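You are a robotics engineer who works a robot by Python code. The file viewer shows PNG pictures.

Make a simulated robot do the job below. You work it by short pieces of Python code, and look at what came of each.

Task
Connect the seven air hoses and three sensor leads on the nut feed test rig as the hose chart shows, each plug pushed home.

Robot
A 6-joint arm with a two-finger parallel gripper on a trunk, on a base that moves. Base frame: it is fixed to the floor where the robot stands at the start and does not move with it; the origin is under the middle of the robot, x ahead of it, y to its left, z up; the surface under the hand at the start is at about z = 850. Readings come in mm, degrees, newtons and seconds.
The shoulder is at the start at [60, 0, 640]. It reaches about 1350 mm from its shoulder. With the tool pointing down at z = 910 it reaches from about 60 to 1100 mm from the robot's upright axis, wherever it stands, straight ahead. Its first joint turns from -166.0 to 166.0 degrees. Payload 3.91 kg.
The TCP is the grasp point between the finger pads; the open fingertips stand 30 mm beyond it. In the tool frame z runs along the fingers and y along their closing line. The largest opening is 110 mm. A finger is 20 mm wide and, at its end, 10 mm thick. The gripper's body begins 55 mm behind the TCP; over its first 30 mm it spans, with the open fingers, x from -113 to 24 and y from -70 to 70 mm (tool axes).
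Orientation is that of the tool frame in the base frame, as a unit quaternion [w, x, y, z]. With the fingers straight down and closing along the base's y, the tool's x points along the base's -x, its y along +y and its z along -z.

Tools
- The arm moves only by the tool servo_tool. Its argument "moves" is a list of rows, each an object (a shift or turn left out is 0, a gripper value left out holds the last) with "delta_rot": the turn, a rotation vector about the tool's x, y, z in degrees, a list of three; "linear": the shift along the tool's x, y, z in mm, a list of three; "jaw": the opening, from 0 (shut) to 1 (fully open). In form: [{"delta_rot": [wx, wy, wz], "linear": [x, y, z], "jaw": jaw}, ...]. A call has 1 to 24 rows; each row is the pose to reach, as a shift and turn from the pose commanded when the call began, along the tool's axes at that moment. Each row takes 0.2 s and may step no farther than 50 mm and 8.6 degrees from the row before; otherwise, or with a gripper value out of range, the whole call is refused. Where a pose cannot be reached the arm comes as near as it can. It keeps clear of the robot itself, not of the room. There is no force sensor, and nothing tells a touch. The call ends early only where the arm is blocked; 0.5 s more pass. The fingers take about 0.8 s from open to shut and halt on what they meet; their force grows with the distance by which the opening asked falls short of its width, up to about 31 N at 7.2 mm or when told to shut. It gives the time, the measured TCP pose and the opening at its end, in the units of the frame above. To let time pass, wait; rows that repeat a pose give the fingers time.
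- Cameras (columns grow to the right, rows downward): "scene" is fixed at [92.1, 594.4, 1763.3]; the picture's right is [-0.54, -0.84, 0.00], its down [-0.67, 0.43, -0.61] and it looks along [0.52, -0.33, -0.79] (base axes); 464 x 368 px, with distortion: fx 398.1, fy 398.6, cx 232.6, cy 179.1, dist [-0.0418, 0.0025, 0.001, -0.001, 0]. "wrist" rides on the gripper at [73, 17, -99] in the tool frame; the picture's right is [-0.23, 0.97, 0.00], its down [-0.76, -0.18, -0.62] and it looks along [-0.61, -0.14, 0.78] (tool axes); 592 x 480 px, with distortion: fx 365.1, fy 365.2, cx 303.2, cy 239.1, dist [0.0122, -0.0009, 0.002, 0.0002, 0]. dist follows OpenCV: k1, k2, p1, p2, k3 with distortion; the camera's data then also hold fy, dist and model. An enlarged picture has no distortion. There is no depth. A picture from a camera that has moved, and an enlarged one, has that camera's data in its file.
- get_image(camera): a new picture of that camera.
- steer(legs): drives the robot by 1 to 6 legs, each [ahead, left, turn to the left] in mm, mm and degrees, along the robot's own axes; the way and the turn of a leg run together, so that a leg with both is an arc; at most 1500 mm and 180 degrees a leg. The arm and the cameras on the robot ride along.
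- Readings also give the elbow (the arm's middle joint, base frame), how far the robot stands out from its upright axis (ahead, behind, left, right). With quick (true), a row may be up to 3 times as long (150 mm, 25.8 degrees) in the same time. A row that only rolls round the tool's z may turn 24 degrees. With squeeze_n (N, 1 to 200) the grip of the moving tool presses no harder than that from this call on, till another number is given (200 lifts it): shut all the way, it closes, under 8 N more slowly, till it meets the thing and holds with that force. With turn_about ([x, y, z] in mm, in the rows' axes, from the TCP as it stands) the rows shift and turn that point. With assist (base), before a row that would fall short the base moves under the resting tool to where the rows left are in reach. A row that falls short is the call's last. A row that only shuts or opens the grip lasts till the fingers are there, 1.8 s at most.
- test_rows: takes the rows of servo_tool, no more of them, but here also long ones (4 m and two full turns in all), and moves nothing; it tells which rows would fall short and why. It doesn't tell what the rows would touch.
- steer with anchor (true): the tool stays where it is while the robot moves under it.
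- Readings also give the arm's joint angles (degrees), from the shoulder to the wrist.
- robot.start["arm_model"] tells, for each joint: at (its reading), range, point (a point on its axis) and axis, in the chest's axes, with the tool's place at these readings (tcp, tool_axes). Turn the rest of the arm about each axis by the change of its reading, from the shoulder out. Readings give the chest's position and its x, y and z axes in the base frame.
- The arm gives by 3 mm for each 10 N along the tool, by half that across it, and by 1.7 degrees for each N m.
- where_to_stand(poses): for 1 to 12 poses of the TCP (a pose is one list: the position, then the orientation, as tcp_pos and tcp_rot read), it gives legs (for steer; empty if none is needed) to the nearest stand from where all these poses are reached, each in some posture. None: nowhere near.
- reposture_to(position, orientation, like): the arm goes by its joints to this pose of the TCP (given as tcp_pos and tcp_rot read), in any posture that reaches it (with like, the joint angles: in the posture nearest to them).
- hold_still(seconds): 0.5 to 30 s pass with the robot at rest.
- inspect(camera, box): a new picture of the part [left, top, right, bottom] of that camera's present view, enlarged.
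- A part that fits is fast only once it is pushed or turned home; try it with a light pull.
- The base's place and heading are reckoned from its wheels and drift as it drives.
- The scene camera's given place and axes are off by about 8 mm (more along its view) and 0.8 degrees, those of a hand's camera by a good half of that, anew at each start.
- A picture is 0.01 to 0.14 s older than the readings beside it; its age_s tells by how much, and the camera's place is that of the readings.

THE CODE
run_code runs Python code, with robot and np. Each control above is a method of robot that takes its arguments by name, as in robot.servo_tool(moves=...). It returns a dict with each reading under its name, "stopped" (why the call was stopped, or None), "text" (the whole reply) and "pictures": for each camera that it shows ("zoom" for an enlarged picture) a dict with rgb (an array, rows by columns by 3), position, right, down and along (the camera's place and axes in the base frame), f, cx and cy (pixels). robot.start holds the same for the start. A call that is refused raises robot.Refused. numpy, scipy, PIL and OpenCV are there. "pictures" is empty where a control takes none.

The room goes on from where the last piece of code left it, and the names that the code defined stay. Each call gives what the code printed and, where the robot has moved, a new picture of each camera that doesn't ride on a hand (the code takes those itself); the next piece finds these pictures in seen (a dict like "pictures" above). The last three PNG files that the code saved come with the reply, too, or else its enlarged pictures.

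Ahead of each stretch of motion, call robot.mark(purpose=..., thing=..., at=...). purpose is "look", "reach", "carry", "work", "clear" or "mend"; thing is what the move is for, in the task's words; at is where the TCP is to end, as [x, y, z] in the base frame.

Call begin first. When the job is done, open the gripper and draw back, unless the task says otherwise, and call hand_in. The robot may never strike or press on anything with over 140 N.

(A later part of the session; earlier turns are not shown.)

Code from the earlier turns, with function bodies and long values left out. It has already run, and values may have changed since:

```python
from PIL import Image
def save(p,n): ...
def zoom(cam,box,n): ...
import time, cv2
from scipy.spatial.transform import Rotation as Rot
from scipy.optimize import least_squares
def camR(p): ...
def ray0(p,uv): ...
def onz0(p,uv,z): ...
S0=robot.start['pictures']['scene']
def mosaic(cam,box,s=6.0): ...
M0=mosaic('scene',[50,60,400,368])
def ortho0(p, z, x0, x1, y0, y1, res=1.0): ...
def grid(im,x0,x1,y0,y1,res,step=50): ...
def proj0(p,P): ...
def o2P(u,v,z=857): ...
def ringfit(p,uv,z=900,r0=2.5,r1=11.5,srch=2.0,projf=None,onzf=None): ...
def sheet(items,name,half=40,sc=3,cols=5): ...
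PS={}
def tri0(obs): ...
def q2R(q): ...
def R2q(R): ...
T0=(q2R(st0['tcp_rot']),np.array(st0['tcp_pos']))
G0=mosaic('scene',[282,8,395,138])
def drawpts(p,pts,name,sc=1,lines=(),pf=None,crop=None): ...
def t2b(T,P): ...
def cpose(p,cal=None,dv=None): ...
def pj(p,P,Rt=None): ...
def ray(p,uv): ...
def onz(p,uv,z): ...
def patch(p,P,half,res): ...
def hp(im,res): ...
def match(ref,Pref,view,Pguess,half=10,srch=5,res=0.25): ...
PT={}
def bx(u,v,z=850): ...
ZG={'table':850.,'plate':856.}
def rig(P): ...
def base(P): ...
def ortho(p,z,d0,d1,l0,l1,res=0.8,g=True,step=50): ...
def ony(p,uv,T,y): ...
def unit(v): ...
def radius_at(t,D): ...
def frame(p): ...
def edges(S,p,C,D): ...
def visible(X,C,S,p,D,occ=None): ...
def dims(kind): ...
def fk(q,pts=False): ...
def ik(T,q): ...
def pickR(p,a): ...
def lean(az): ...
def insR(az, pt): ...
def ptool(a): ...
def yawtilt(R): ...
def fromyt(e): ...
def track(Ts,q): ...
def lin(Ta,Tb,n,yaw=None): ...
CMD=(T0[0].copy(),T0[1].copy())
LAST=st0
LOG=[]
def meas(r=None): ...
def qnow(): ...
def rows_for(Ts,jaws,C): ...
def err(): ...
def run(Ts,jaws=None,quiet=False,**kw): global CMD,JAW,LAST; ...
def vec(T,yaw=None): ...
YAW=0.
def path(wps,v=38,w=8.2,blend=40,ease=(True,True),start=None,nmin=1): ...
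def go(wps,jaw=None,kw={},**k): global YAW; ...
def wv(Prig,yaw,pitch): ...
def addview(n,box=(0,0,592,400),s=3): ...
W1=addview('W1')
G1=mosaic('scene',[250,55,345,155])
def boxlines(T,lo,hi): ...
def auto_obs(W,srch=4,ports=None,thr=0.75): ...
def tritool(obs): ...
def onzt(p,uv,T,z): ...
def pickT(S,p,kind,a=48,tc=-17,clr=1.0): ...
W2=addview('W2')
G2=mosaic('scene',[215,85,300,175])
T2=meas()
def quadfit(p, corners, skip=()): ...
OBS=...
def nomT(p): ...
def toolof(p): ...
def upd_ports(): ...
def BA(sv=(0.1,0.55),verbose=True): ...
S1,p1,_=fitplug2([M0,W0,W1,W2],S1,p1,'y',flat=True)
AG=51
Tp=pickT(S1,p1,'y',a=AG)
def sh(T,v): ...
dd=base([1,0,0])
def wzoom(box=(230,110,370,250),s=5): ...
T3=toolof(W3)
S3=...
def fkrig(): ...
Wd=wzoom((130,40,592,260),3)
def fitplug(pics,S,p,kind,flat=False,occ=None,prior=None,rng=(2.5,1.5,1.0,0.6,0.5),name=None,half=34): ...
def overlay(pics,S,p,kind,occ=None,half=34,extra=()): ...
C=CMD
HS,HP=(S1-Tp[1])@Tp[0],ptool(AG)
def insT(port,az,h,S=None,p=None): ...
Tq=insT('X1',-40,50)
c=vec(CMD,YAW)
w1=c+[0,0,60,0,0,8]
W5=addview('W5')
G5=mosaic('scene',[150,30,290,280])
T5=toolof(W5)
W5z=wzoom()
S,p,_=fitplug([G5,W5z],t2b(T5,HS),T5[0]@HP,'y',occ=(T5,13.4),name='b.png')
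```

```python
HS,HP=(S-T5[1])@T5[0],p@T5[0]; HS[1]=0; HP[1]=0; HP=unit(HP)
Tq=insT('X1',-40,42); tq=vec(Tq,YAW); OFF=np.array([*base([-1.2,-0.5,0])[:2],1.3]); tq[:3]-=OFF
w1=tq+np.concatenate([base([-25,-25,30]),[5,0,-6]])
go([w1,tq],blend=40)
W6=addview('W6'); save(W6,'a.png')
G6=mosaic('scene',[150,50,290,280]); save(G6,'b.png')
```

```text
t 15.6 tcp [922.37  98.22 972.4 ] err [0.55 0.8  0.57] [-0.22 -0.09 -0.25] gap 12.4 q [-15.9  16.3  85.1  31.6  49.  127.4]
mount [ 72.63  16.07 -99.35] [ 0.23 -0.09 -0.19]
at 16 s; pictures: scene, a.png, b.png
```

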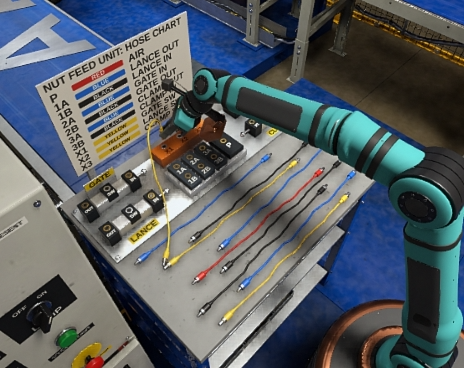

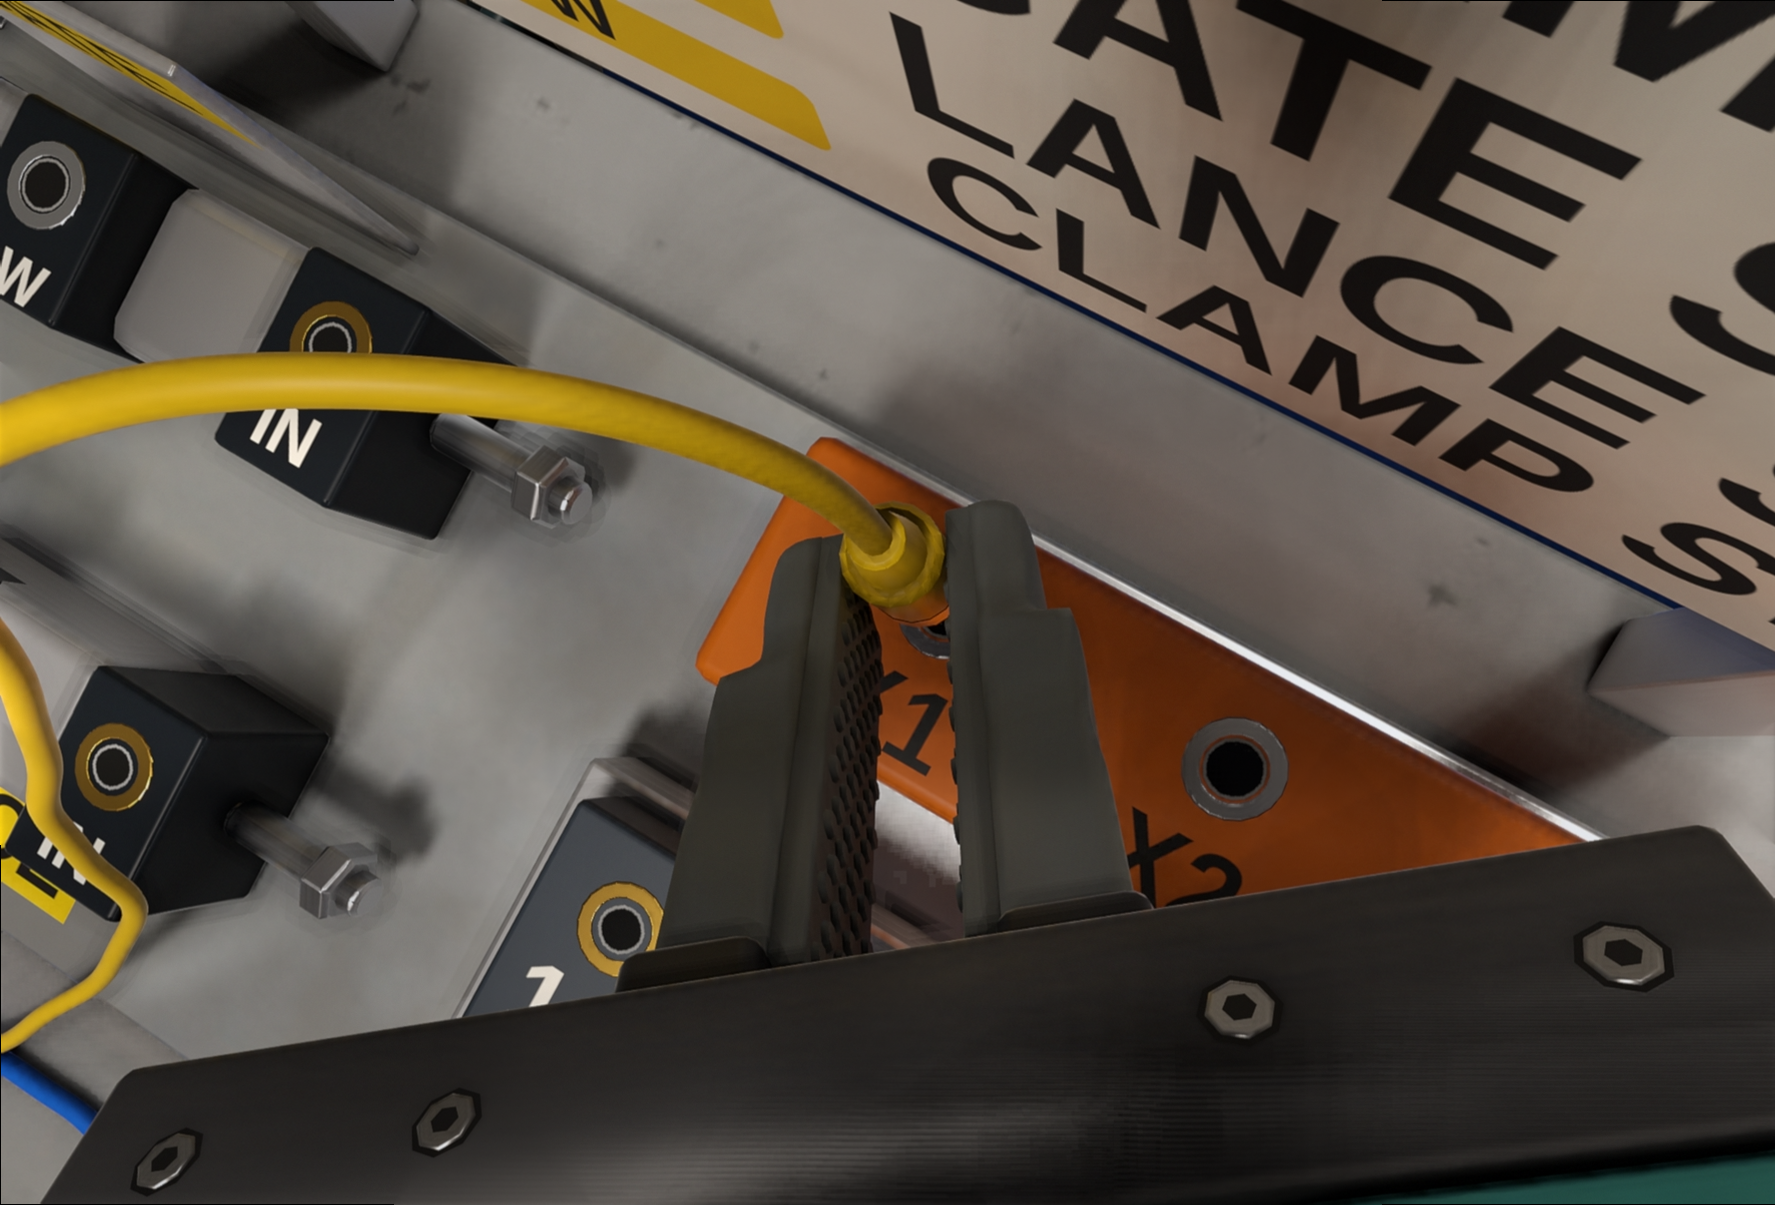

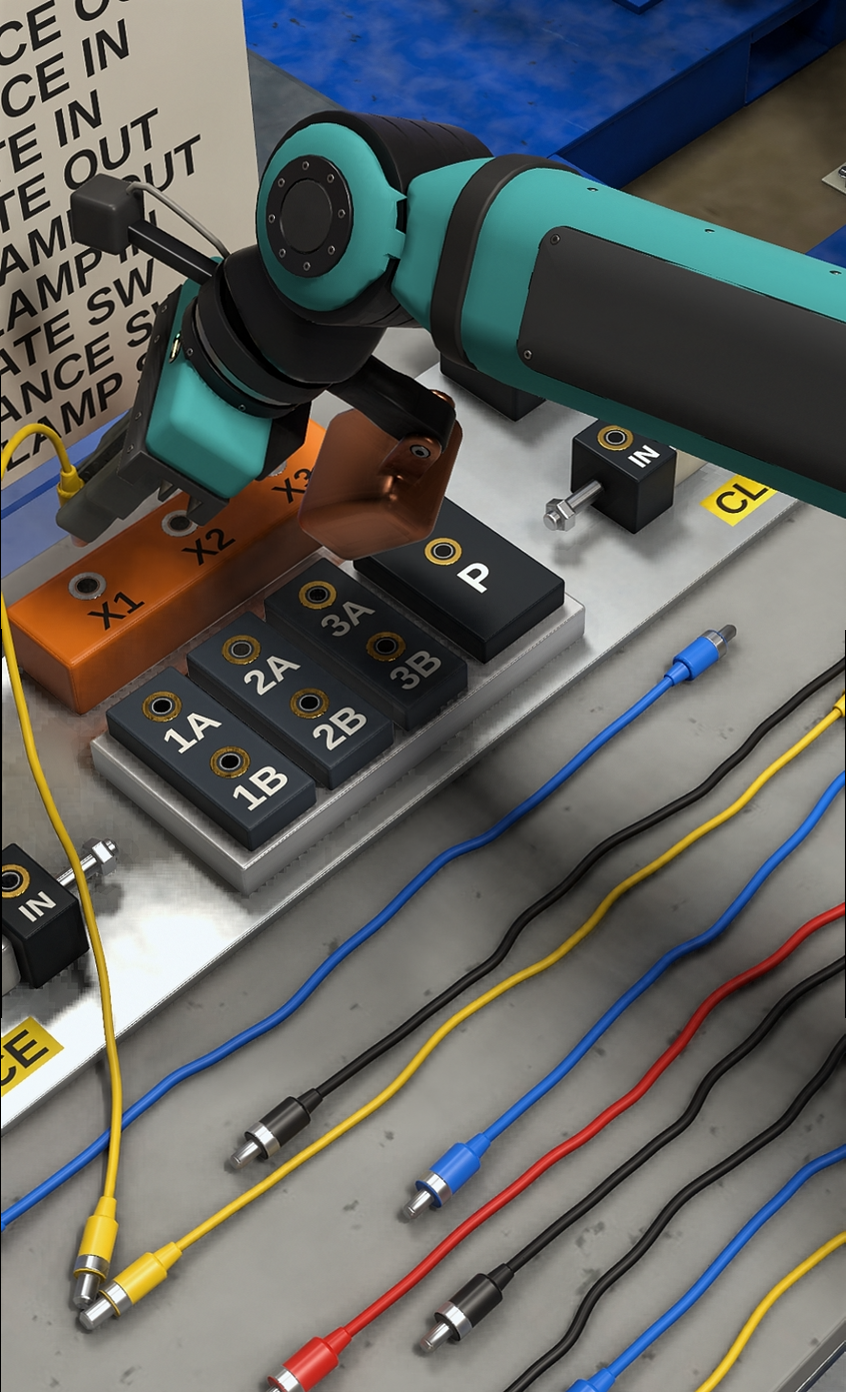

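```python
def ringobs(W,ports,r1=10.5,srch=2.5):
    it=[]
    for k in ports:
        rr=ports[k] if isinstance(ports,dict) else r1
        uv,c2=ringfit(W,pj(W,PT[k]),z=PT[k][2],srch=srch,r1=rr,projf=pj,onzf=onz); it.append((W,uv,k)); print(k,round(c2,1),rig(onz(W,uv,PT[k][2])-PT[k]))
    return it
it=ringobs(W6,{'X2':10.5,'LIN':10,'GSW':10,'1A':7.5}); sheet(it,'a.png',half=60,sc=2)
for W,uv,k in it: OBS.append((k,W,uv,0.5))
BA(); T6=toolof(W6); print('off',rig(T6[1]-CMD[1]),rig(np.degrees(Rot.from_matrix(T6[0]@CMD[0].T).as_rotvec())))
for uv in ((299,513),(345,559),(432,536),(400,485)):
    print(uv,[ony(G6,uv,T6,y) for y in (-10,-20,-30,-40)])
print(tritool([(G6,T6,(302,515)),(G5,T5,(683,416))]),tritool([(G6,T6,(345,556)),(G5,T5,(745,400))]))
print(tritool([(G6,T6,(430,532)),(G2,T2,np.array((885,315))/2)]),tritool([(G6,T6,(345,556)),(G2,T2,np.array((915,355))/2)]),tritool([(G6,T6,(302,515)),(G2,T2,np.array((838,482))/2)]))
print('hinge',tritool([(G6,T6,(421,451)),(G2,T2,np.array((722,410))/2)]))
```

```text
X2 3.6 [-1.03  2.35  0.  ]
LIN 7.4 [-0.97  1.12  0.  ]
GSW 4.8 [-1.58  0.59  0.  ]
1A 7.4 [-0.97  1.77  0.  ]
scene [ 0.68 -0.36 -0.77  3.93 -0.18  8.31] wrist [ 0.13 -0.22  0.19  0.39 -0.48 -6.76] {'table': 850.07, 'plate': 858.28, 'air': 898.18, 'sw': 904.06}
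W0 [-0.08 -0.    0.01  0.12 -0.3  -0.26]
W1 [ 0.05  0.01  0.01 -0.39  0.64  0.19]
W2 [ 0.06 -0.03  0.06  0.56  0.04 -0.75]
W5 [-0.01  0.04  0.02 -0.34  0.8   0.11]
W6 [ 0.03 -0.02 -0.05  0.43 -0.77  0.66]
rms 0.4021829404271635 [('cl2', 'wrist', 1.2), ('cq3', 'wrist', 0.9), ('cq0', 'wrist', 0.8), ('1A', 'scene', 0.8), ('cq2', 'scene', 0.7), ('cq2', 'wrist', 0.7)] dist [-0.02 -0.05 -0.04 -0.08 -0.14]
off [-2.2  -0.4   1.15] [-0.21 -0.01 -0.  ]
(299, 513) [array([-71.51, -10.  , -51.55]), array([-66.35, -20.  , -60.58]), array([-61.2 , -30.  , -69.62]), array([-56.04, -40.  , -78.66])]
(345, 559) [array([-105.66,  -10.  ,  -42.29]), array([-100.06,  -20.  ,  -51.44]), array([-94.46, -30.  , -60.6 ]), array([-88.86, -40.  , -69.75])]
(432, 536) [array([-125.22,  -10.  ,  -83.59]), array([-119.37,  -20.  ,  -92.22]), array([-113.52,  -30.  , -100.84]), array([-107.67,  -40.  , -109.46])]
(400, 485) [array([-93.79, -10.  , -98.96]), array([ -88.34,  -20.  , -107.39]), array([ -82.9 ,  -30.  , -115.81]), array([ -77.45,  -40.  , -124.24])]
(array([-62.62, -29.89, -68.37]), [1.0, 1.0]) (array([-93.65, -29.78, -63.04]), [0.9, 0.9])
(array([-118.26,  -19.56,  -92.33]), [0.9, 0.9]) (array([-109.24,   -4.5 ,  -37.15]), [1.7, 1.7]) (array([-76.97,  -7.82, -46.96]), [2.6, 2.6])
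hinge (array([ -86.66,  -12.85, -123.71]), [1.0, 1.0])
at 16 s; pictures: a.png
```

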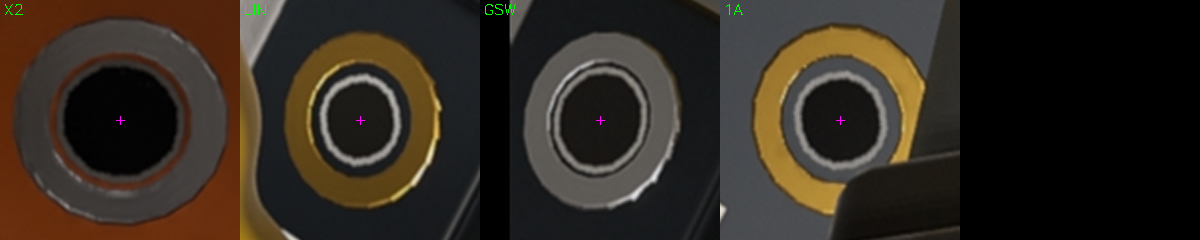

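```python
W6z=wzoom(); W6z['dv']=W6['dv']
def scz(P,s=6):
    uv=pj(dict(S0,cam='scene'),P) if False else None
    R,t=cpose(M0); c=(np.asarray(P)-t)@R; x,y=c[0]/c[2],c[1]/c[2]; r2=x*x+y*y; k=1-0.0418*r2+0.0025*r2*r2
    u,v=398.1*x*k+232.6,398.6*y*k+179.1
    return mosaic('scene',[u-38,v-31,u+38,v+30],s)
Gz=scz(PT['X1']+[0,0,30])
def inprior(T,S_t,p_t,ss=(0.8,0.3),sa=1.5):
    def f(S,p):
        dS=(S-T[1])@T[0]-S_t; dp=p@T[0]-p_t; ax=dS@p_t
        return np.array([ax/ss[0],dS[1]/ss[1],(dS@np.cross([0,1,0],p_t))/1.5,np.degrees(dp[1])/0.4,np.degrees(dp@np.cross([0,1,0],p_t))/sa])
    return f
for pics in ([W6z],[Gz,W6z]):
    S,p,_=fitplug(pics,t2b(T6,HS),T6[0]@HP,'y',occ=(T6,13.4),prior=inprior(T6,HS,HP),name='b.png')
    print((S-T6[1])@T6[0],np.degrees(np.arctan2((p@T6[0])[2],-(p@T6[0])[0])),(p@T6[0])[1],'rel port',rig(S-PT['X1']),'tip',rig(S+12*p-PT['X1']))
print(HS,HP)
```

```text
[-5.06  0.13 38.68] 50.28129817184099 0.0024012380407615074 rel port [-0.23 -1.47 42.03] tip [-0.09 -1.44 30.03]
[-5.1   0.16 38.76] 50.56555013140947 0.00031259561807871097 rel port [-0.19 -1.49 41.94] tip [-0.03 -1.4  29.94]
[-4.96  0.   38.74] [-0.65  0.    0.76]
at 16 s; pictures: b.png
```

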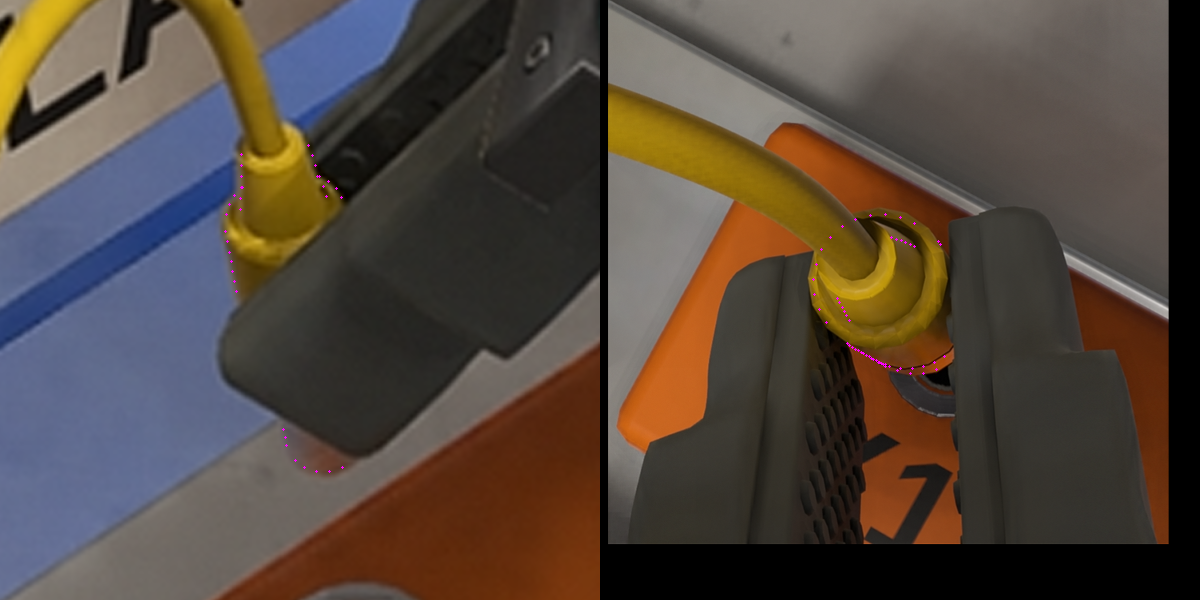

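```python
HS,HP=(S-T6[1])@T6[0],p@T6[0]
def corrected(Tdes,Test):
    # commanded pose that brings the estimated pose to the desired one
    dR=Tdes[0]@Test[0].T
    return (dR@CMD[0],CMD[1]+Tdes[1]-Test[1])
def upright(T,port,h,S=None,p=None):
    S=HS if S is None else S; p=HP if p is None else p
    pw=T[0]@p; ax=np.cross(pw,[0,0,-1.]); R=Rot.from_rotvec(ax).as_matrix()@T[0]
    return (R,PT[port]+[0,0,h]-R@S)
Cq=corrected(upright(T6,'X1',15),T6)
go([vec(Cq,YAW)],v=14)
def locate(W,ports,sv=(0.12,1.0),srch=2.5,name=None):
    """pose correction of one wrist view from port rings"""
    W['dv']=np.zeros(6); ob=[]
    for it_ in range(2):
        ob=[]
        for k,rr in ports.items():
            uv,c2=ringfit(W,pj(W,PT[k]),z=PT[k][2],srch=srch if it_==0 else 0.8,r1=rr,projf=pj,onzf=onz); ob.append((k,uv,c2))
        sg=0.6*W['f']/1095
        f=lambda x:np.concatenate([np.ravel([(pj(W,PT[k],cpose(W,None,x))-uv)/sg for k,uv,c in ob]),x[:3]/sv[0],x[3:]/sv[1]])
        s=least_squares(f,np.zeros(6),loss='soft_l1',f_scale=2); W['dv']=s.x
    print('dv',W['dv'],{k:(round(float(c),1),round(float(np.linalg.norm(onz(W,uv,PT[k][2])-PT[k])),2)) for k,uv,c in ob})
    if name: sheet([(W,uv,k) for k,uv,c in ob],name,half=70,sc=1)
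    return ob
def circ(P,r,n=24): return P+np.array([[r*np.cos(a),r*np.sin(a),0] for a in np.linspace(0,2*np.pi,n,endpoint=False)])
W7=mosaic('wrist',[0,40,592,340],3); save(W7,'a.png')
for k in PS:
    uv=pj(W7,PT[k])
    if 0<uv[0]<1775 and 0<uv[1]<900: print(k,uv)
```

```text
t 17.0 tcp [921.79  98.37 945.1 ] err [-0.68 -0.79 -0.11] [-0.3  -0.3  -0.19] gap 12.4 q [-16.1  16.9  87.1  32.   47.1 126.2]
GIN [218.23 164.95]
X1 [928.23 467.53]
X2 [1265.54  653.37]
X3 [1636.39  859.32]
1A [553.58 838.89]
at 17 s; pictures: scene, a.png
```

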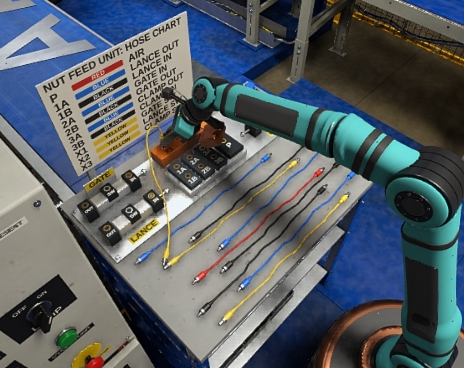

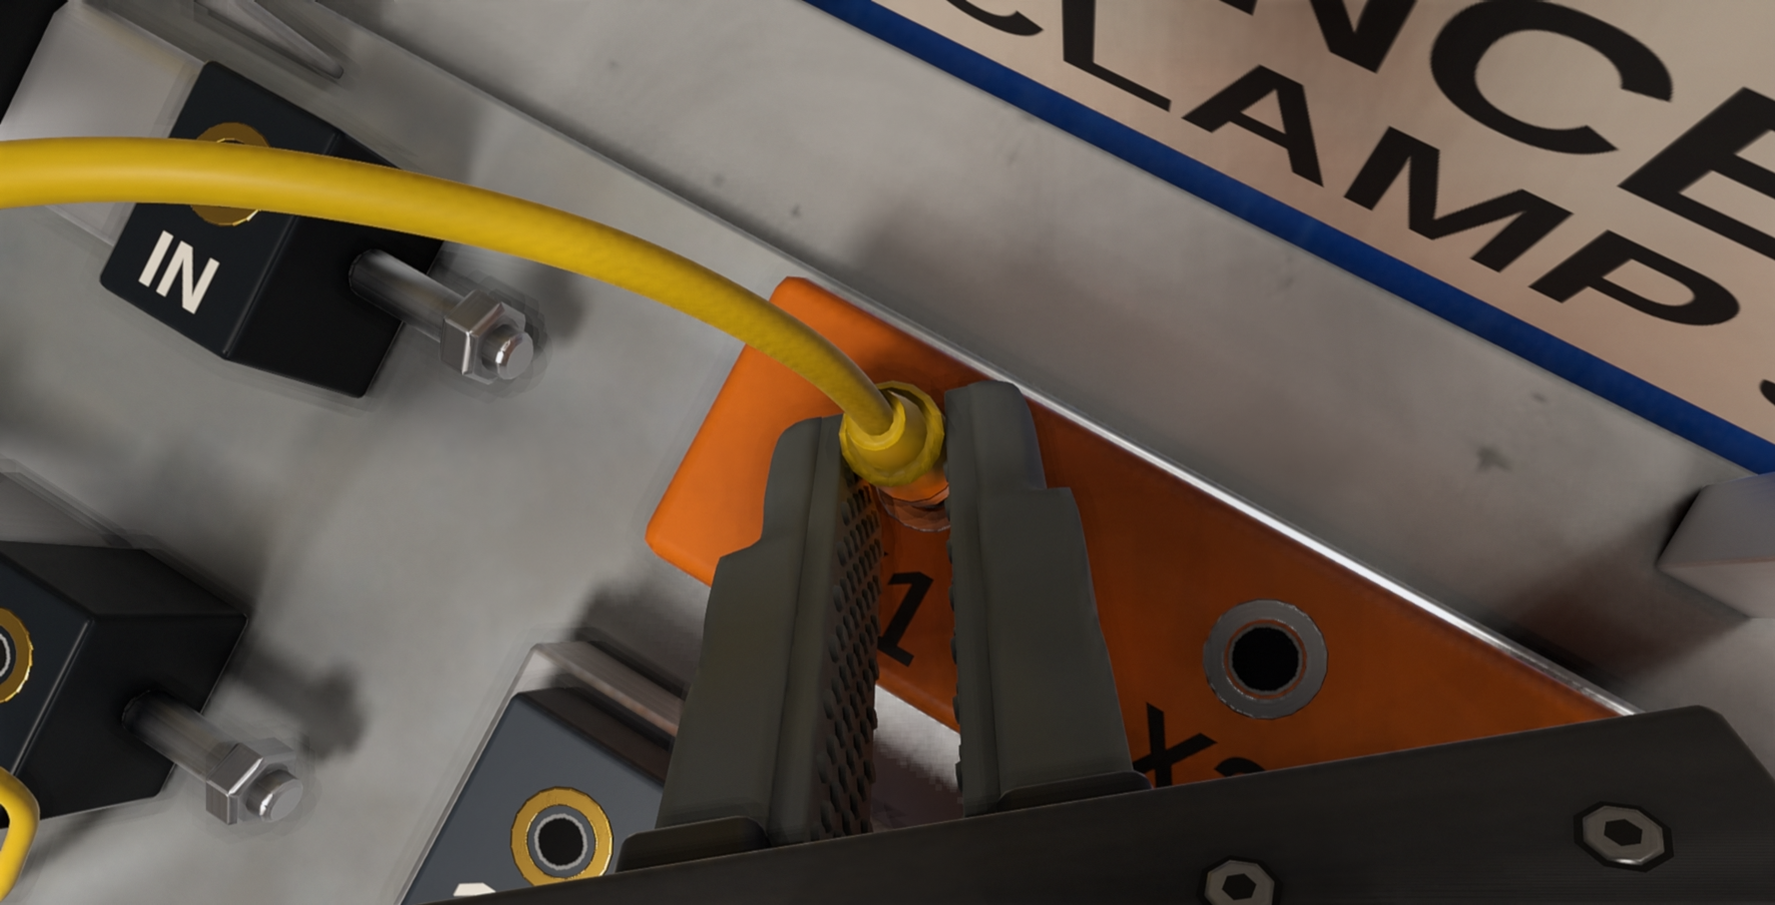

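```python
locate(W7,{'X2':10.5,'1A':8}); T7=toolof(W7)
Wz=wzoom(); Wz['dv']=W7['dv']; Gz=scz(PT['X1']+[0,0,20])
S,p,_=fitplug([Gz,Wz],t2b(T7,HS),T7[0]@HP,'y',occ=(T7,13.4),prior=inprior(T7,HS,HP))
print('tip',rig(S+12*p-PT['X1']),'by hand pose',rig(t2b(T7,HS+12*HP)-PT['X1']),np.degrees(rig(p)))
Image.fromarray(overlay([Gz,Wz],S,p,'y',(T7,13.4),extra=[circ(PT['X1'],4.7),circ(PT['X1'],9.5)])).save('a.png')
```

```text
dv [0.04 0.   0.02 0.5  0.62 2.  ] {'X2': (4.3, 0.02), '1A': (7.5, 0.03)}
tip [ 0.3  -0.1   2.56] by hand pose [ 0.36 -0.14  2.43] [  0.09  -0.29 -57.29]
at 17 s; pictures: a.png
```

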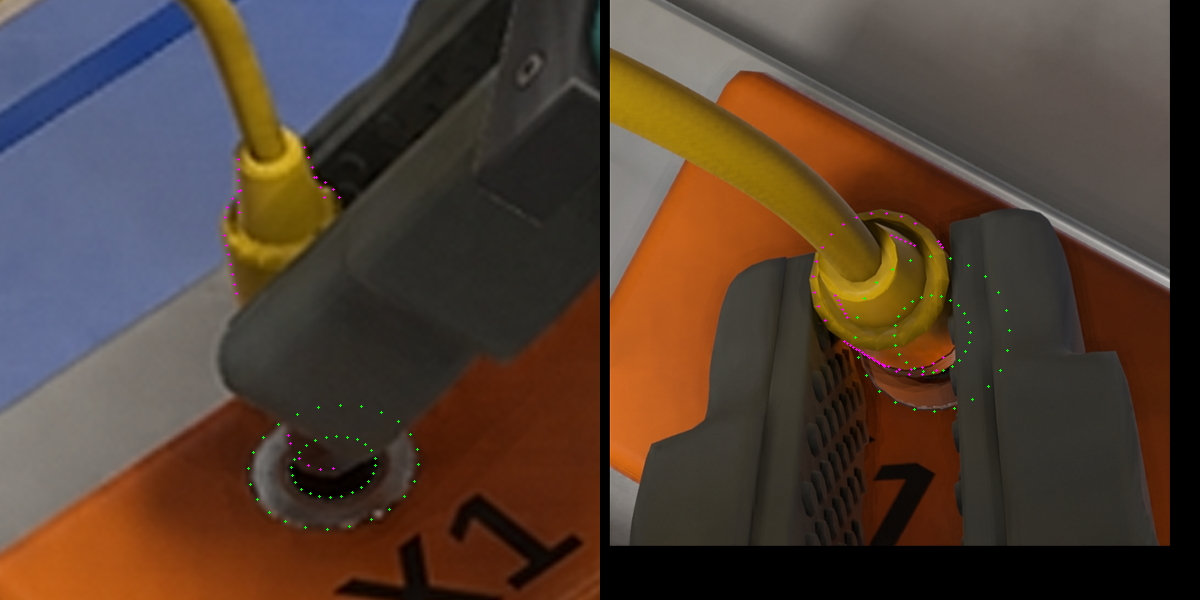

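```python
robot.mark(purpose='work',thing='push yellow plug home in X1',at=[float(x) for x in upright(T7,'X1',0)[1]])
C0=corrected(upright(T7,'X1',0),T7)
run([sh(C0,[0,0,h]) for h in (10,6,2,-1,-4,-4)])
def state(port,ports,kind,name='a.png',scene=True):
    W=mosaic('wrist',[0,40,592,340],3); locate(W,ports); T=toolof(W)
    print('h by hand',rig(t2b(T,HS)-PT[port]),'tilt',np.degrees(rig(T[0]@HP))[:2],'defl',rig(T[1]-CMD[1]))
    pics=[W]
    if scene: pics=[scz(PT[port]+[0,0,20]),W]
    S,p,_=fitplug(pics,t2b(T,HS),T[0]@HP,kind,occ=(T,2*dims(kind)['rb']),prior=inprior(T,HS,HP,ss=(1.5,0.3),sa=3))
    print('plug',rig(S-PT[port]),np.degrees(rig(p))[:2],'in hand',(S-T[1])@T[0]-HS)
    Image.fromarray(overlay(pics,S,p,kind,(T,2*dims(kind)['rb']),extra=[circ(PT[port],9.5)])).save(name); return W,T,S,p
W,T,S,p=state('X1',{'X2':10.5,'1A':8},'y')
```

```text
t 18.3 tcp [922.61 100.02 936.6 ] err [0.17 0.67 9.68] [-1.27  0.19 -0.37] gap 12.4 q [-16.3  17.4  87.1  30.4  47.3 127.3]
dv [ 0.    0.04  0.07 -0.33 -0.16  1.95] {'X2': (3.6, 0.02), '1A': (10.1, 0.03)}
h by hand [0.01 0.01 4.78] tilt [-0.68 -1.03] defl [-1.78  0.03  9.65]
plug [0.21 0.2  4.8 ] [-0.22 -0.7 ] in hand [ 0.23 -0.03  0.16]
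at 18 s; pictures: scene, a.png
```

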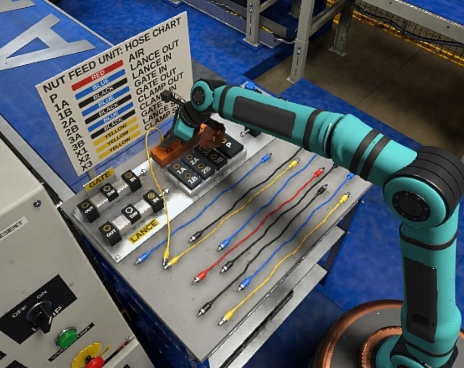

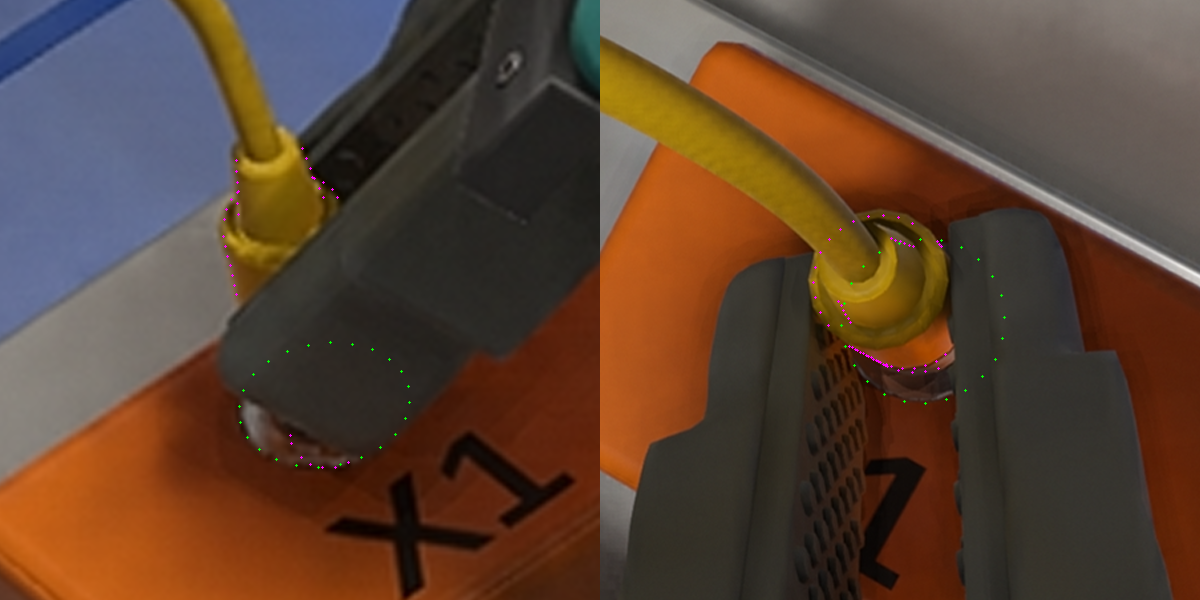

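```python
G8=mosaic('scene',[160,95,250,175])
cp=[[-107.5,54.7,-56],[-94,-30,-62],[-62,-30,-68],[-115,37,-107],[-116,-22,-95],[-113,0,-55],[-113,30,-55],[-113,-30,-55]]
for c in cp: print(c,rig(t2b(T,c)))
drawpts(G8,[t2b(T,c) for c in cp],'a.png',sc=3,pf=pj)
print(LAST['text'])
```

```text
[-107.5, 54.7, -56] [864.52 -19.1  914.3 ]
[-94, -30, -62] [815.39  50.33 926.87]
[-62, -30, -68] [831.72  64.18 951.4 ]
[-115, 37, -107] [824.29 -29.42 949.6 ]
[-116, -22, -95] [791.56  20.05 939.21]
[-113, 0, -55] [826.59  20.45 909.79]
[-113, 30, -55] [845.85  -2.56 909.96]
[-113, -30, -55] [807.34  43.46 909.61]
time: 18.3
tcp_pos: [871.9, 317.8, 936.6]
tcp_rot: [-0.144, 0.843, 0.426, 0.294]
finger_gap: 12.4
joint angles: [-16.3, 17.4, 0.0, 87.1, 30.4, 47.3, 127.3]
elbow: [273.2, 62.6, 1192.2]
joints allow a turn about the tool's z of: [40.0, -290.0]
robot x, y, heading: [-0.4, -1.0, 0.0]
stands out: [907.0, 305.0, 348.0, 305.0]
chest position: [61.6, 0.2, 639.4]
chest axes: [[1.0, 0.0002, -0.0033], [-0.0002, 1.0, -0.001], [0.0033, 0.001, 1.0]]
at 18 s; pictures: a.png
```

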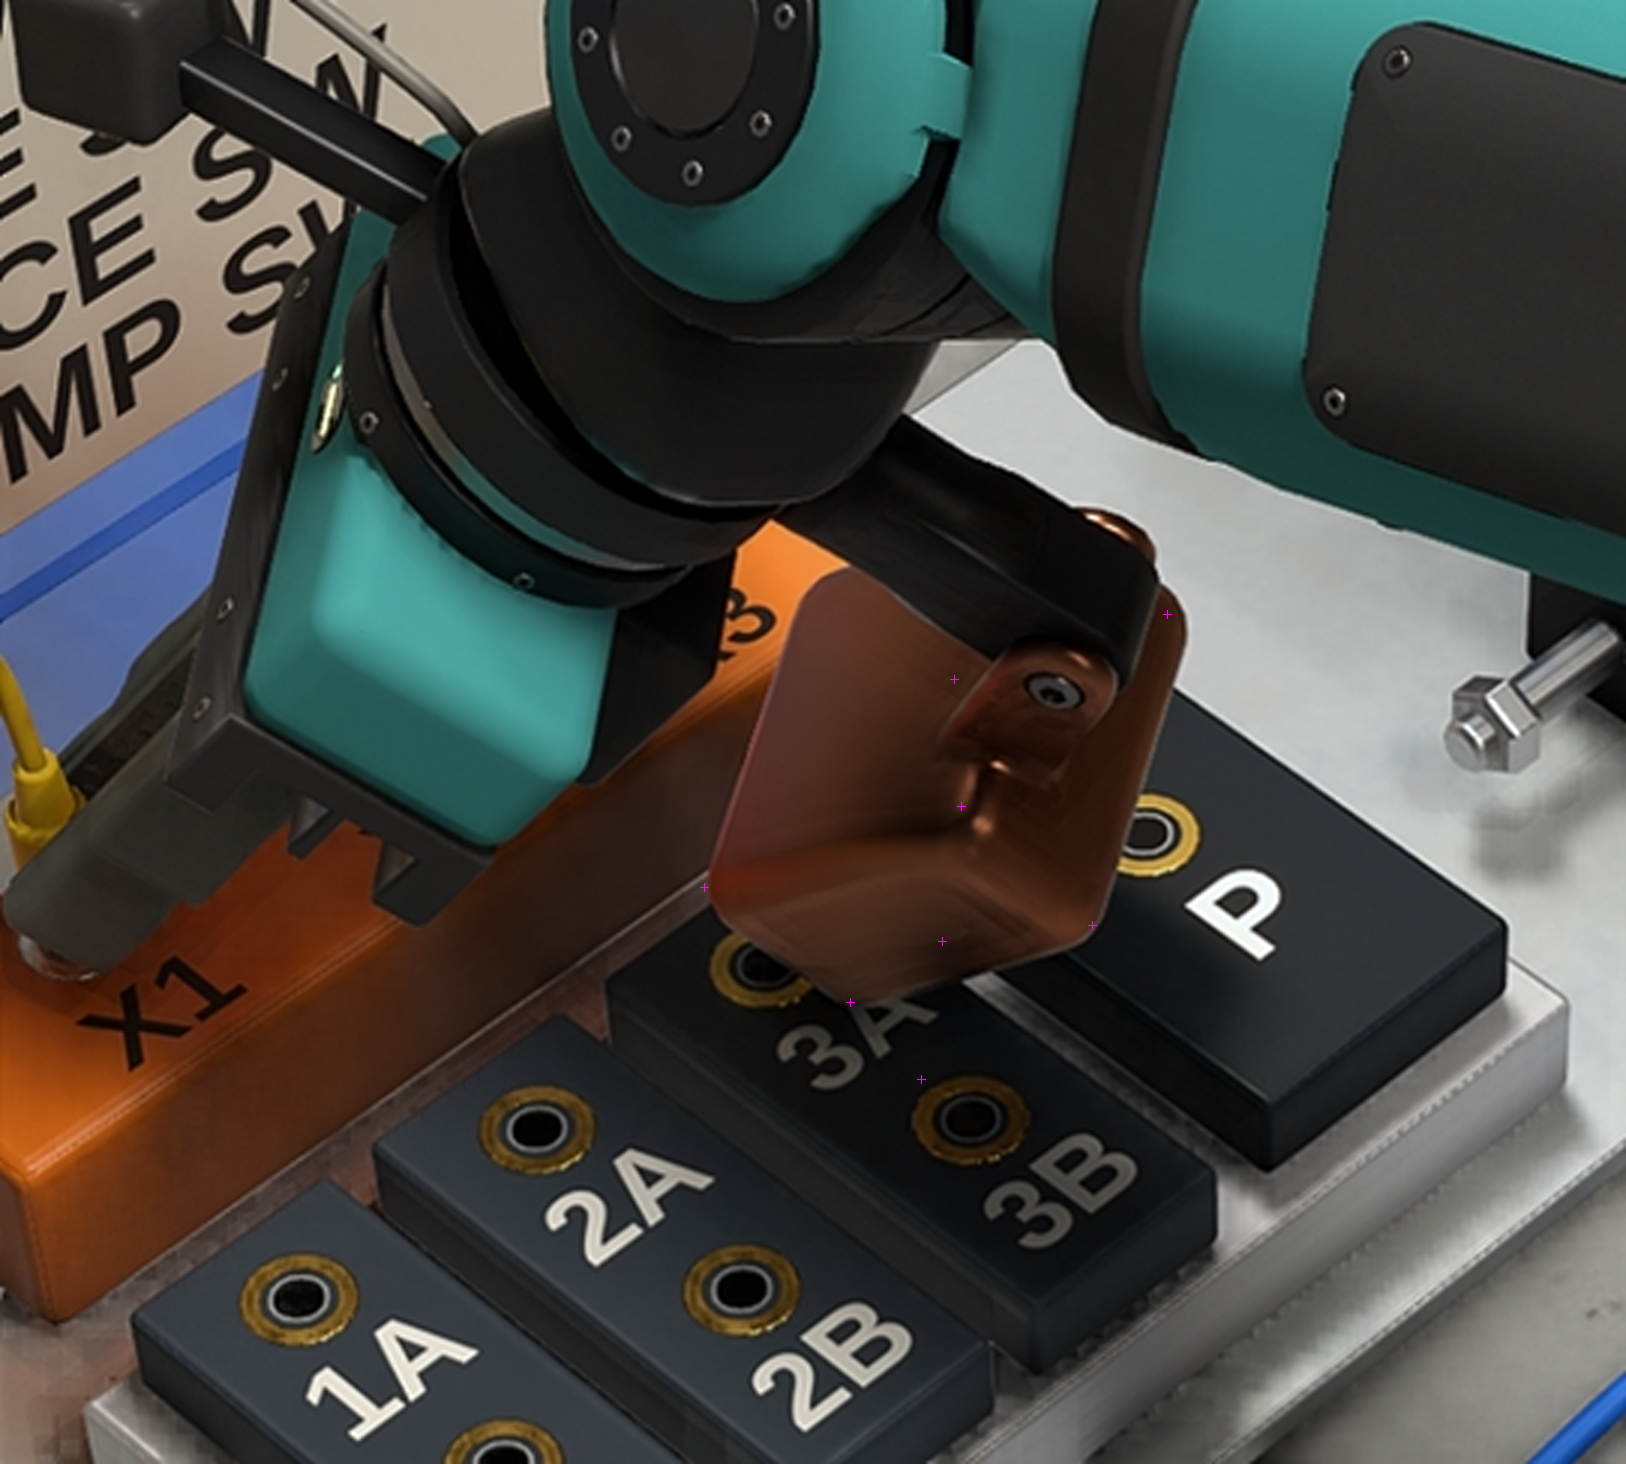

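```python
SIL=[(G0,T0,2,[(118,575),(140,548),(90,700),(60,810),(70,845),(110,873),(160,895),(270,885),(365,875),(385,850),(420,720),(443,625),(200,543)]),
(G1,toolof(W1),2,[(470,165),(450,178),(410,245),(368,305),(355,395),(540,185),(730,237),(738,248)]),
(G2,toolof(W2),2,[(660,172),(630,188),(600,235),(570,288),(575,320),(590,352),(760,225),(880,297),(905,325),(917,360),(895,400),(862,460),(835,485),(800,468),(745,440)]),
(G5,T5,1,[(683,418),(660,385),(640,350),(715,411),(748,398)]),
(G8,T,3,[(835,572),(805,592),(760,725),(712,860),(718,908),(780,965),(850,1005),(880,1003),(980,975),(1085,940),(1110,890),(1150,750),(1187,635),(1175,595)])]
rays=[]
for G,TT,s,pts in SIL:
    for uv in pts:
        t,d=ray(G,(np.array(uv)+0.5)/s-0.5); t=(t-TT[1])@TT[0]; d=d@TT[0]; c=np.array([-90,5,-80.]); rays.append((t+d*((c-t)@d),d))
ss=np.linspace(-70,70,281); RP=np.array([t+ss[:,None]*d for t,d in rays])
def f(x):
    R=Rot.from_rotvec(np.radians(x[3:6])).as_matrix(); q=np.abs((RP-x[:3])@R)-(x[6:9]-x[9])
    return (np.linalg.norm(np.maximum(q,0),axis=2)+np.minimum(q.max(2),0)-x[9]).min(1)
for r0 in ([0,0,0],[0,30,0],[-14,30,0]):
    s=least_squares(f,[-90,5,-85,*r0,18,32,25,6],loss='soft_l1'); print(s.x,np.sqrt((s.fun**2).mean()))
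x=s.x; R=Rot.from_rotvec(np.radians(x[3:6])).as_matrix()
COP=np.array([[a,b,c] for a in(-1,1) for b in(-1,1) for c in(-1,1)])*x[6:9]@R.T+x[:3]
for c in COP: print(c,rig(t2b(T,c)))
```

```text
[-97.2   16.34 -75.43 -14.9    3.86   0.94  19.39  31.46  27.37  -7.85] 0.9964335251464825
[-98.24  14.06 -73.86  -0.09  38.45  -3.1    0.09  55.33  40.69  -8.49] 0.05146215944598932
[-97.22  16.06 -75.23 -13.07   5.42   0.06  18.98  30.83  28.17  -7.69] 0.9850266976834268
[-118.39  -20.15  -93.8 ] [791.88  17.89 936.8 ]
[-113.13   -7.43  -39.18] [829.31  32.32 897.24]
[-119.12   39.91 -107.73] [823.34 -34.02 947.64]
[-113.85   52.63  -53.1 ] [860.77 -19.59 908.07]
[-80.6  -20.52 -97.36] [812.62  35.93 962.99]
[-75.33  -7.8  -42.73] [850.05  50.35 923.43]
[ -81.32   39.54 -111.28] [844.08 -15.98 973.83]
[-76.06  52.27 -56.66] [881.51  -1.56 934.27]
at 18 s; pictures: none, as the robot has not moved
```

```python
robot.mark(purpose='mend',thing='yellow plug in X1: lift the housing off the valve block',at=[float(x) for x in T[1]])
def about(T,P,axis,deg):
    R=Rot.from_rotvec(unit(axis)*np.radians(deg)).as_matrix(); return (R@T[0],P+R@(T[1]-P))
Cr=sh(C0,[0,0,4.6])
run([sh(C0,[0,0,0.5]),Cr])
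piv=t2b(Cr,HS-17*HP); ax=Cr[0][:,1]
Cn=about(Cr,piv,ax,6)
if t2b(Cn,COP[1])[2]<t2b(Cr,COP[1])[2]: ax=-ax; Cn=about(Cr,piv,ax,6)
print(yawtilt(Cr[0]),yawtilt(Cn[0]))
run([about(Cr,piv,ax,a) for a in (0,2,4,6)],squeeze_n=7)
W,T,S,p=state('X1',{'X2':10.5,'1A':8},'y')
```

```text
t 19.0 tcp [922.95  99.73 936.5 ] err [0.51 0.38 0.98] [-0.82  0.82 -0.32] gap 12.4 q [-16.3  17.5  86.9  30.4  47.8 127.8]
[-126.16   -0.41   39.19] [-126.16   -0.41   33.19]
t 20.3 tcp [924.03 100.8  937.1 ] err [ 0.2   0.3  -0.48] [ 0.09 -0.16 -0.38] gap 12.8 q [-16.9  18.5  84.1  24.9  52.2 132.5]
dv [ 0.05 -0.    0.06  0.7   1.09  0.63] {'X2': (3.7, 0.02), '1A': (6.3, 0.02)}
h by hand [-0.37 -0.6   4.65] tilt [-4.8  -3.62] defl [-1.11 -0.14  0.42]
plug [0.77 0.22 4.33] [-1.88 -1.13] in hand [0.99 0.11 1.05]
at 20 s; pictures: scene, a.png
```

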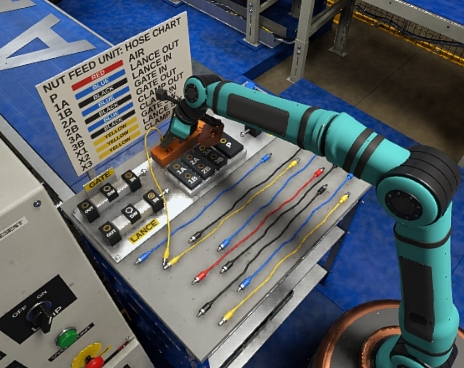

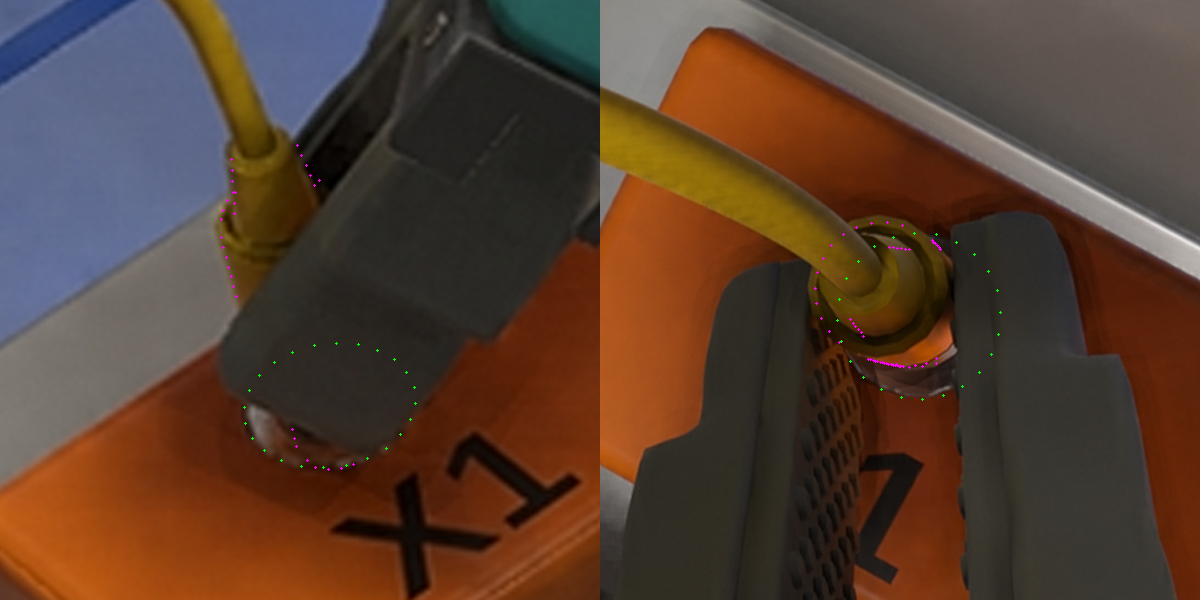

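```python
Wz=wzoom(); Wz['dv']=W['dv']; Gz=scz(PT['X1']+[0,0,20])
def yprior(T): return lambda S,p:np.array([((S-T[1])@T[0])[1]/0.4,np.degrees((p@T[0])[1])/0.5])
for h in (3.5,5.5):
    S,p,_=fitplug([Gz,Wz],PT['X1']+base([0.4,0.3,h]),base([0.02,0.015,-1]),'y',occ=(T,13.4),prior=yprior(T),rng=(1.5,1,0.6,0.5,0.4),name='a.png')
    pt=p@T[0]; print(rig(S-PT['X1']),np.degrees(rig(p))[:2],(S-T[1])@T[0],np.degrees(np.arctan2(pt[2],-pt[0])))
for c in COP[[1,3]]: print(rig(t2b(T,c)))
```

```text
[0.41 1.16 4.51] [-0.39 -0.01] [-3.75 -0.69 39.84] 56.271762330299964
[0.39 1.15 4.42] [-0.62 -0.12] [-3.81 -0.69 39.9 ] 56.02959774256537
[828.79  31.89 908.43]
[860.95 -19.58 919.32]
at 20 s; pictures: a.png
```

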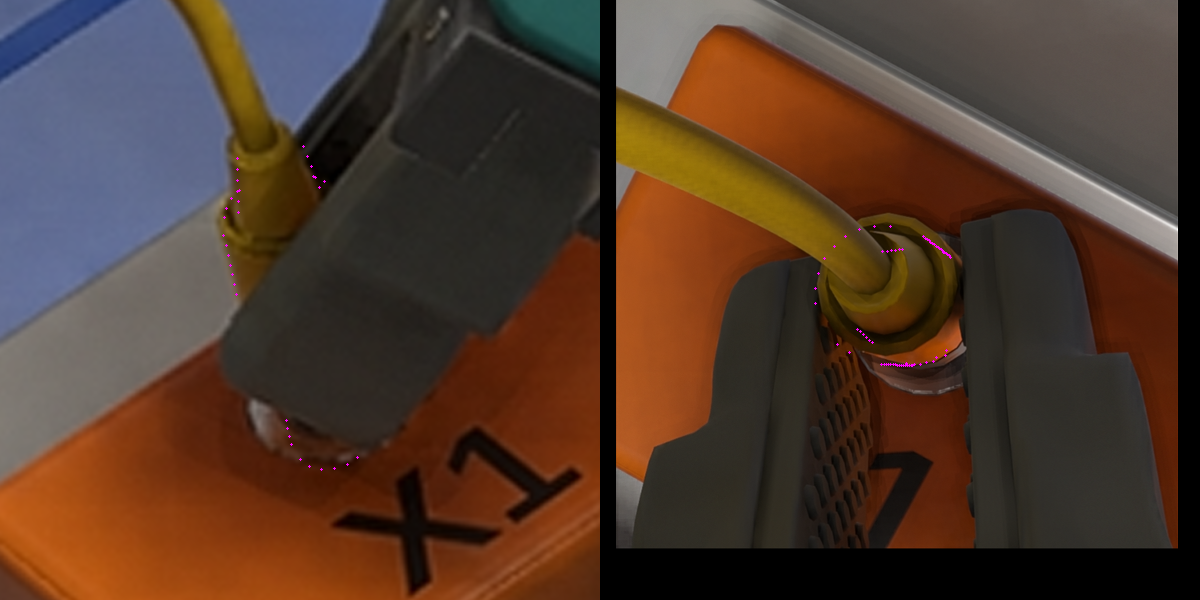

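```python
_edges0=edges
def edges(S,p,C,D):
    out=_edges0(S,p,C,D); v=C-S
    ca=-(v@p)/np.linalg.norm(v)
    if ca>0.8:   # seen from behind
        out=[e for e in out if not(e[0]==-25.5)]
        vp=v-(v@p)*p; e1=unit(vp); e2=np.cross(p,e1)
        def circ_(t,r,angs,w):
            for a in np.radians(angs): out.append((t,r*(np.cos(a)*e1+np.sin(a)*e2),-np.sin(a)*e1+np.cos(a)*e2,w))
        out=[e if -36<e[0]<-26 or e[0]>0 or abs(e[2]@p)<0.5 else (e[0],e[1],e[2],0.5) for e in out]
        circ_(-24.8,D['rb'],np.linspace(90,270,25),1.0)
        circ_(-36,D['r2'],np.linspace(-90,90,13),0.7)
        circ_(-26,D['r1'],np.linspace(-80,80,13),0.7)
    return out
def fithand(W,T,kind,S_t,p_t,du=3,dp=6,name=None,scene=None,gap=None):
    """plug pose in the fingers from the wrist picture: grid search, then refinement"""
    D=dims(kind); gap=gap or 2*D['rb']; C=cpose(W)[1]; k=W['f']/150
    im=np.sqrt(cv2.GaussianBlur(W['rgb'].astype(np.float32),(0,0),0.12*k)+10)
    gx=cv2.Sobel(im,cv2.CV_32F,1,0)/8*k; gy=cv2.Sobel(im,cv2.CV_32F,0,1)/8*k
    p_t=unit([p_t[0],0,p_t[2]]); g_t=S_t-17*p_t; g_t[1]=0; n_t=np.cross([0,1,0],p_t); a0=np.degrees(np.arctan2(p_t[2],-p_t[0])); res=[]
    for da in np.arange(-dp,dp+.1,0.75):
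        pt=ptool(a0+da); p=T[0]@pt; S=t2b(T,g_t+17*pt); E=edges(S,p,C,D); X=np.array([S+e[0]*p+e[1] for e in E]); ok=visible(X,C,S,p,D,(T,gap))
        X=X[ok]; tg=np.array([e[2] for e in E])[ok]; w=np.array([e[3] for e in E])[ok]
        tq=pj(W,X+0.1*tg)-pj(W,X); tq/=np.linalg.norm(tq,axis=1,keepdims=True)
        for u in np.arange(-du,du+.01,0.15):
            for y in (-0.3,0,0.3):
                q=pj(W,X+T[0]@(u*n_t+[0,y,0])).astype(np.float32)
                a=cv2.remap(gx,q[None,:,0],q[None,:,1],cv2.INTER_LINEAR)[0]; b=cv2.remap(gy,q[None,:,0],q[None,:,1],cv2.INTER_LINEAR)[0]
                g=np.linalg.norm(-a*tq[:,1:2]+b*tq[:,0:1],axis=1); res.append(((np.sqrt(g)*w).sum()/w.sum(),da,u,y))
    res.sort(reverse=True); sc,da,u,y=res[0]; pt=ptool(a0+da); St=g_t+17*pt+u*n_t+[0,y,0]
    pics=[W] if scene is None else [scene,W]
    S,p,_=fitplug(pics,t2b(T,St),T[0]@pt,kind,occ=(T,gap),prior=inprior(T,St,pt,ss=(0.5,0.3),sa=1.0),rng=(0.4,0.3,0.3),name=name,half=24)
    St2,pt2=(S-T[1])@T[0],p@T[0]
    alt=[r for r in res if abs(r[1]-da)>2.5][0]
    print('grid a %.1f u %.2f y %.1f score %.2f (alt a %.1f: %.2f) -> a %.1f S'%(a0+da,u,y,sc,a0+alt[1],alt[0],np.degrees(np.arctan2(pt2[2],-pt2[0]))),St2,'side %.1f'%np.degrees(pt2[1]))
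    return St2,pt2
fithand(W6z,T6,'y',HS,HP,name='b.png')
HS2,HP2=fithand(Wz,T,'y',HS+[1.3,0,1.1],ptool(56.3),name='a.png',scene=Gz)
print(rig(t2b(T,HS2)-PT['X1']),np.degrees(rig(T[0]@HP2)))
```

```text
grid a 49.1 u 0.15 y 0.0 score 2.34 (alt a 44.6: 2.22) -> a 49.0 S [-5.18 -0.   38.5 ] side 0.0
grid a 53.3 u 0.60 y 0.0 score 2.35 (alt a 50.3: 2.17) -> a 53.6 S [-3.81  0.02 39.27] side -0.1
[0.58 0.38 4.95] [ -2.55  -1.62 -57.22]
at 20 s; pictures: b.png, a.png
```

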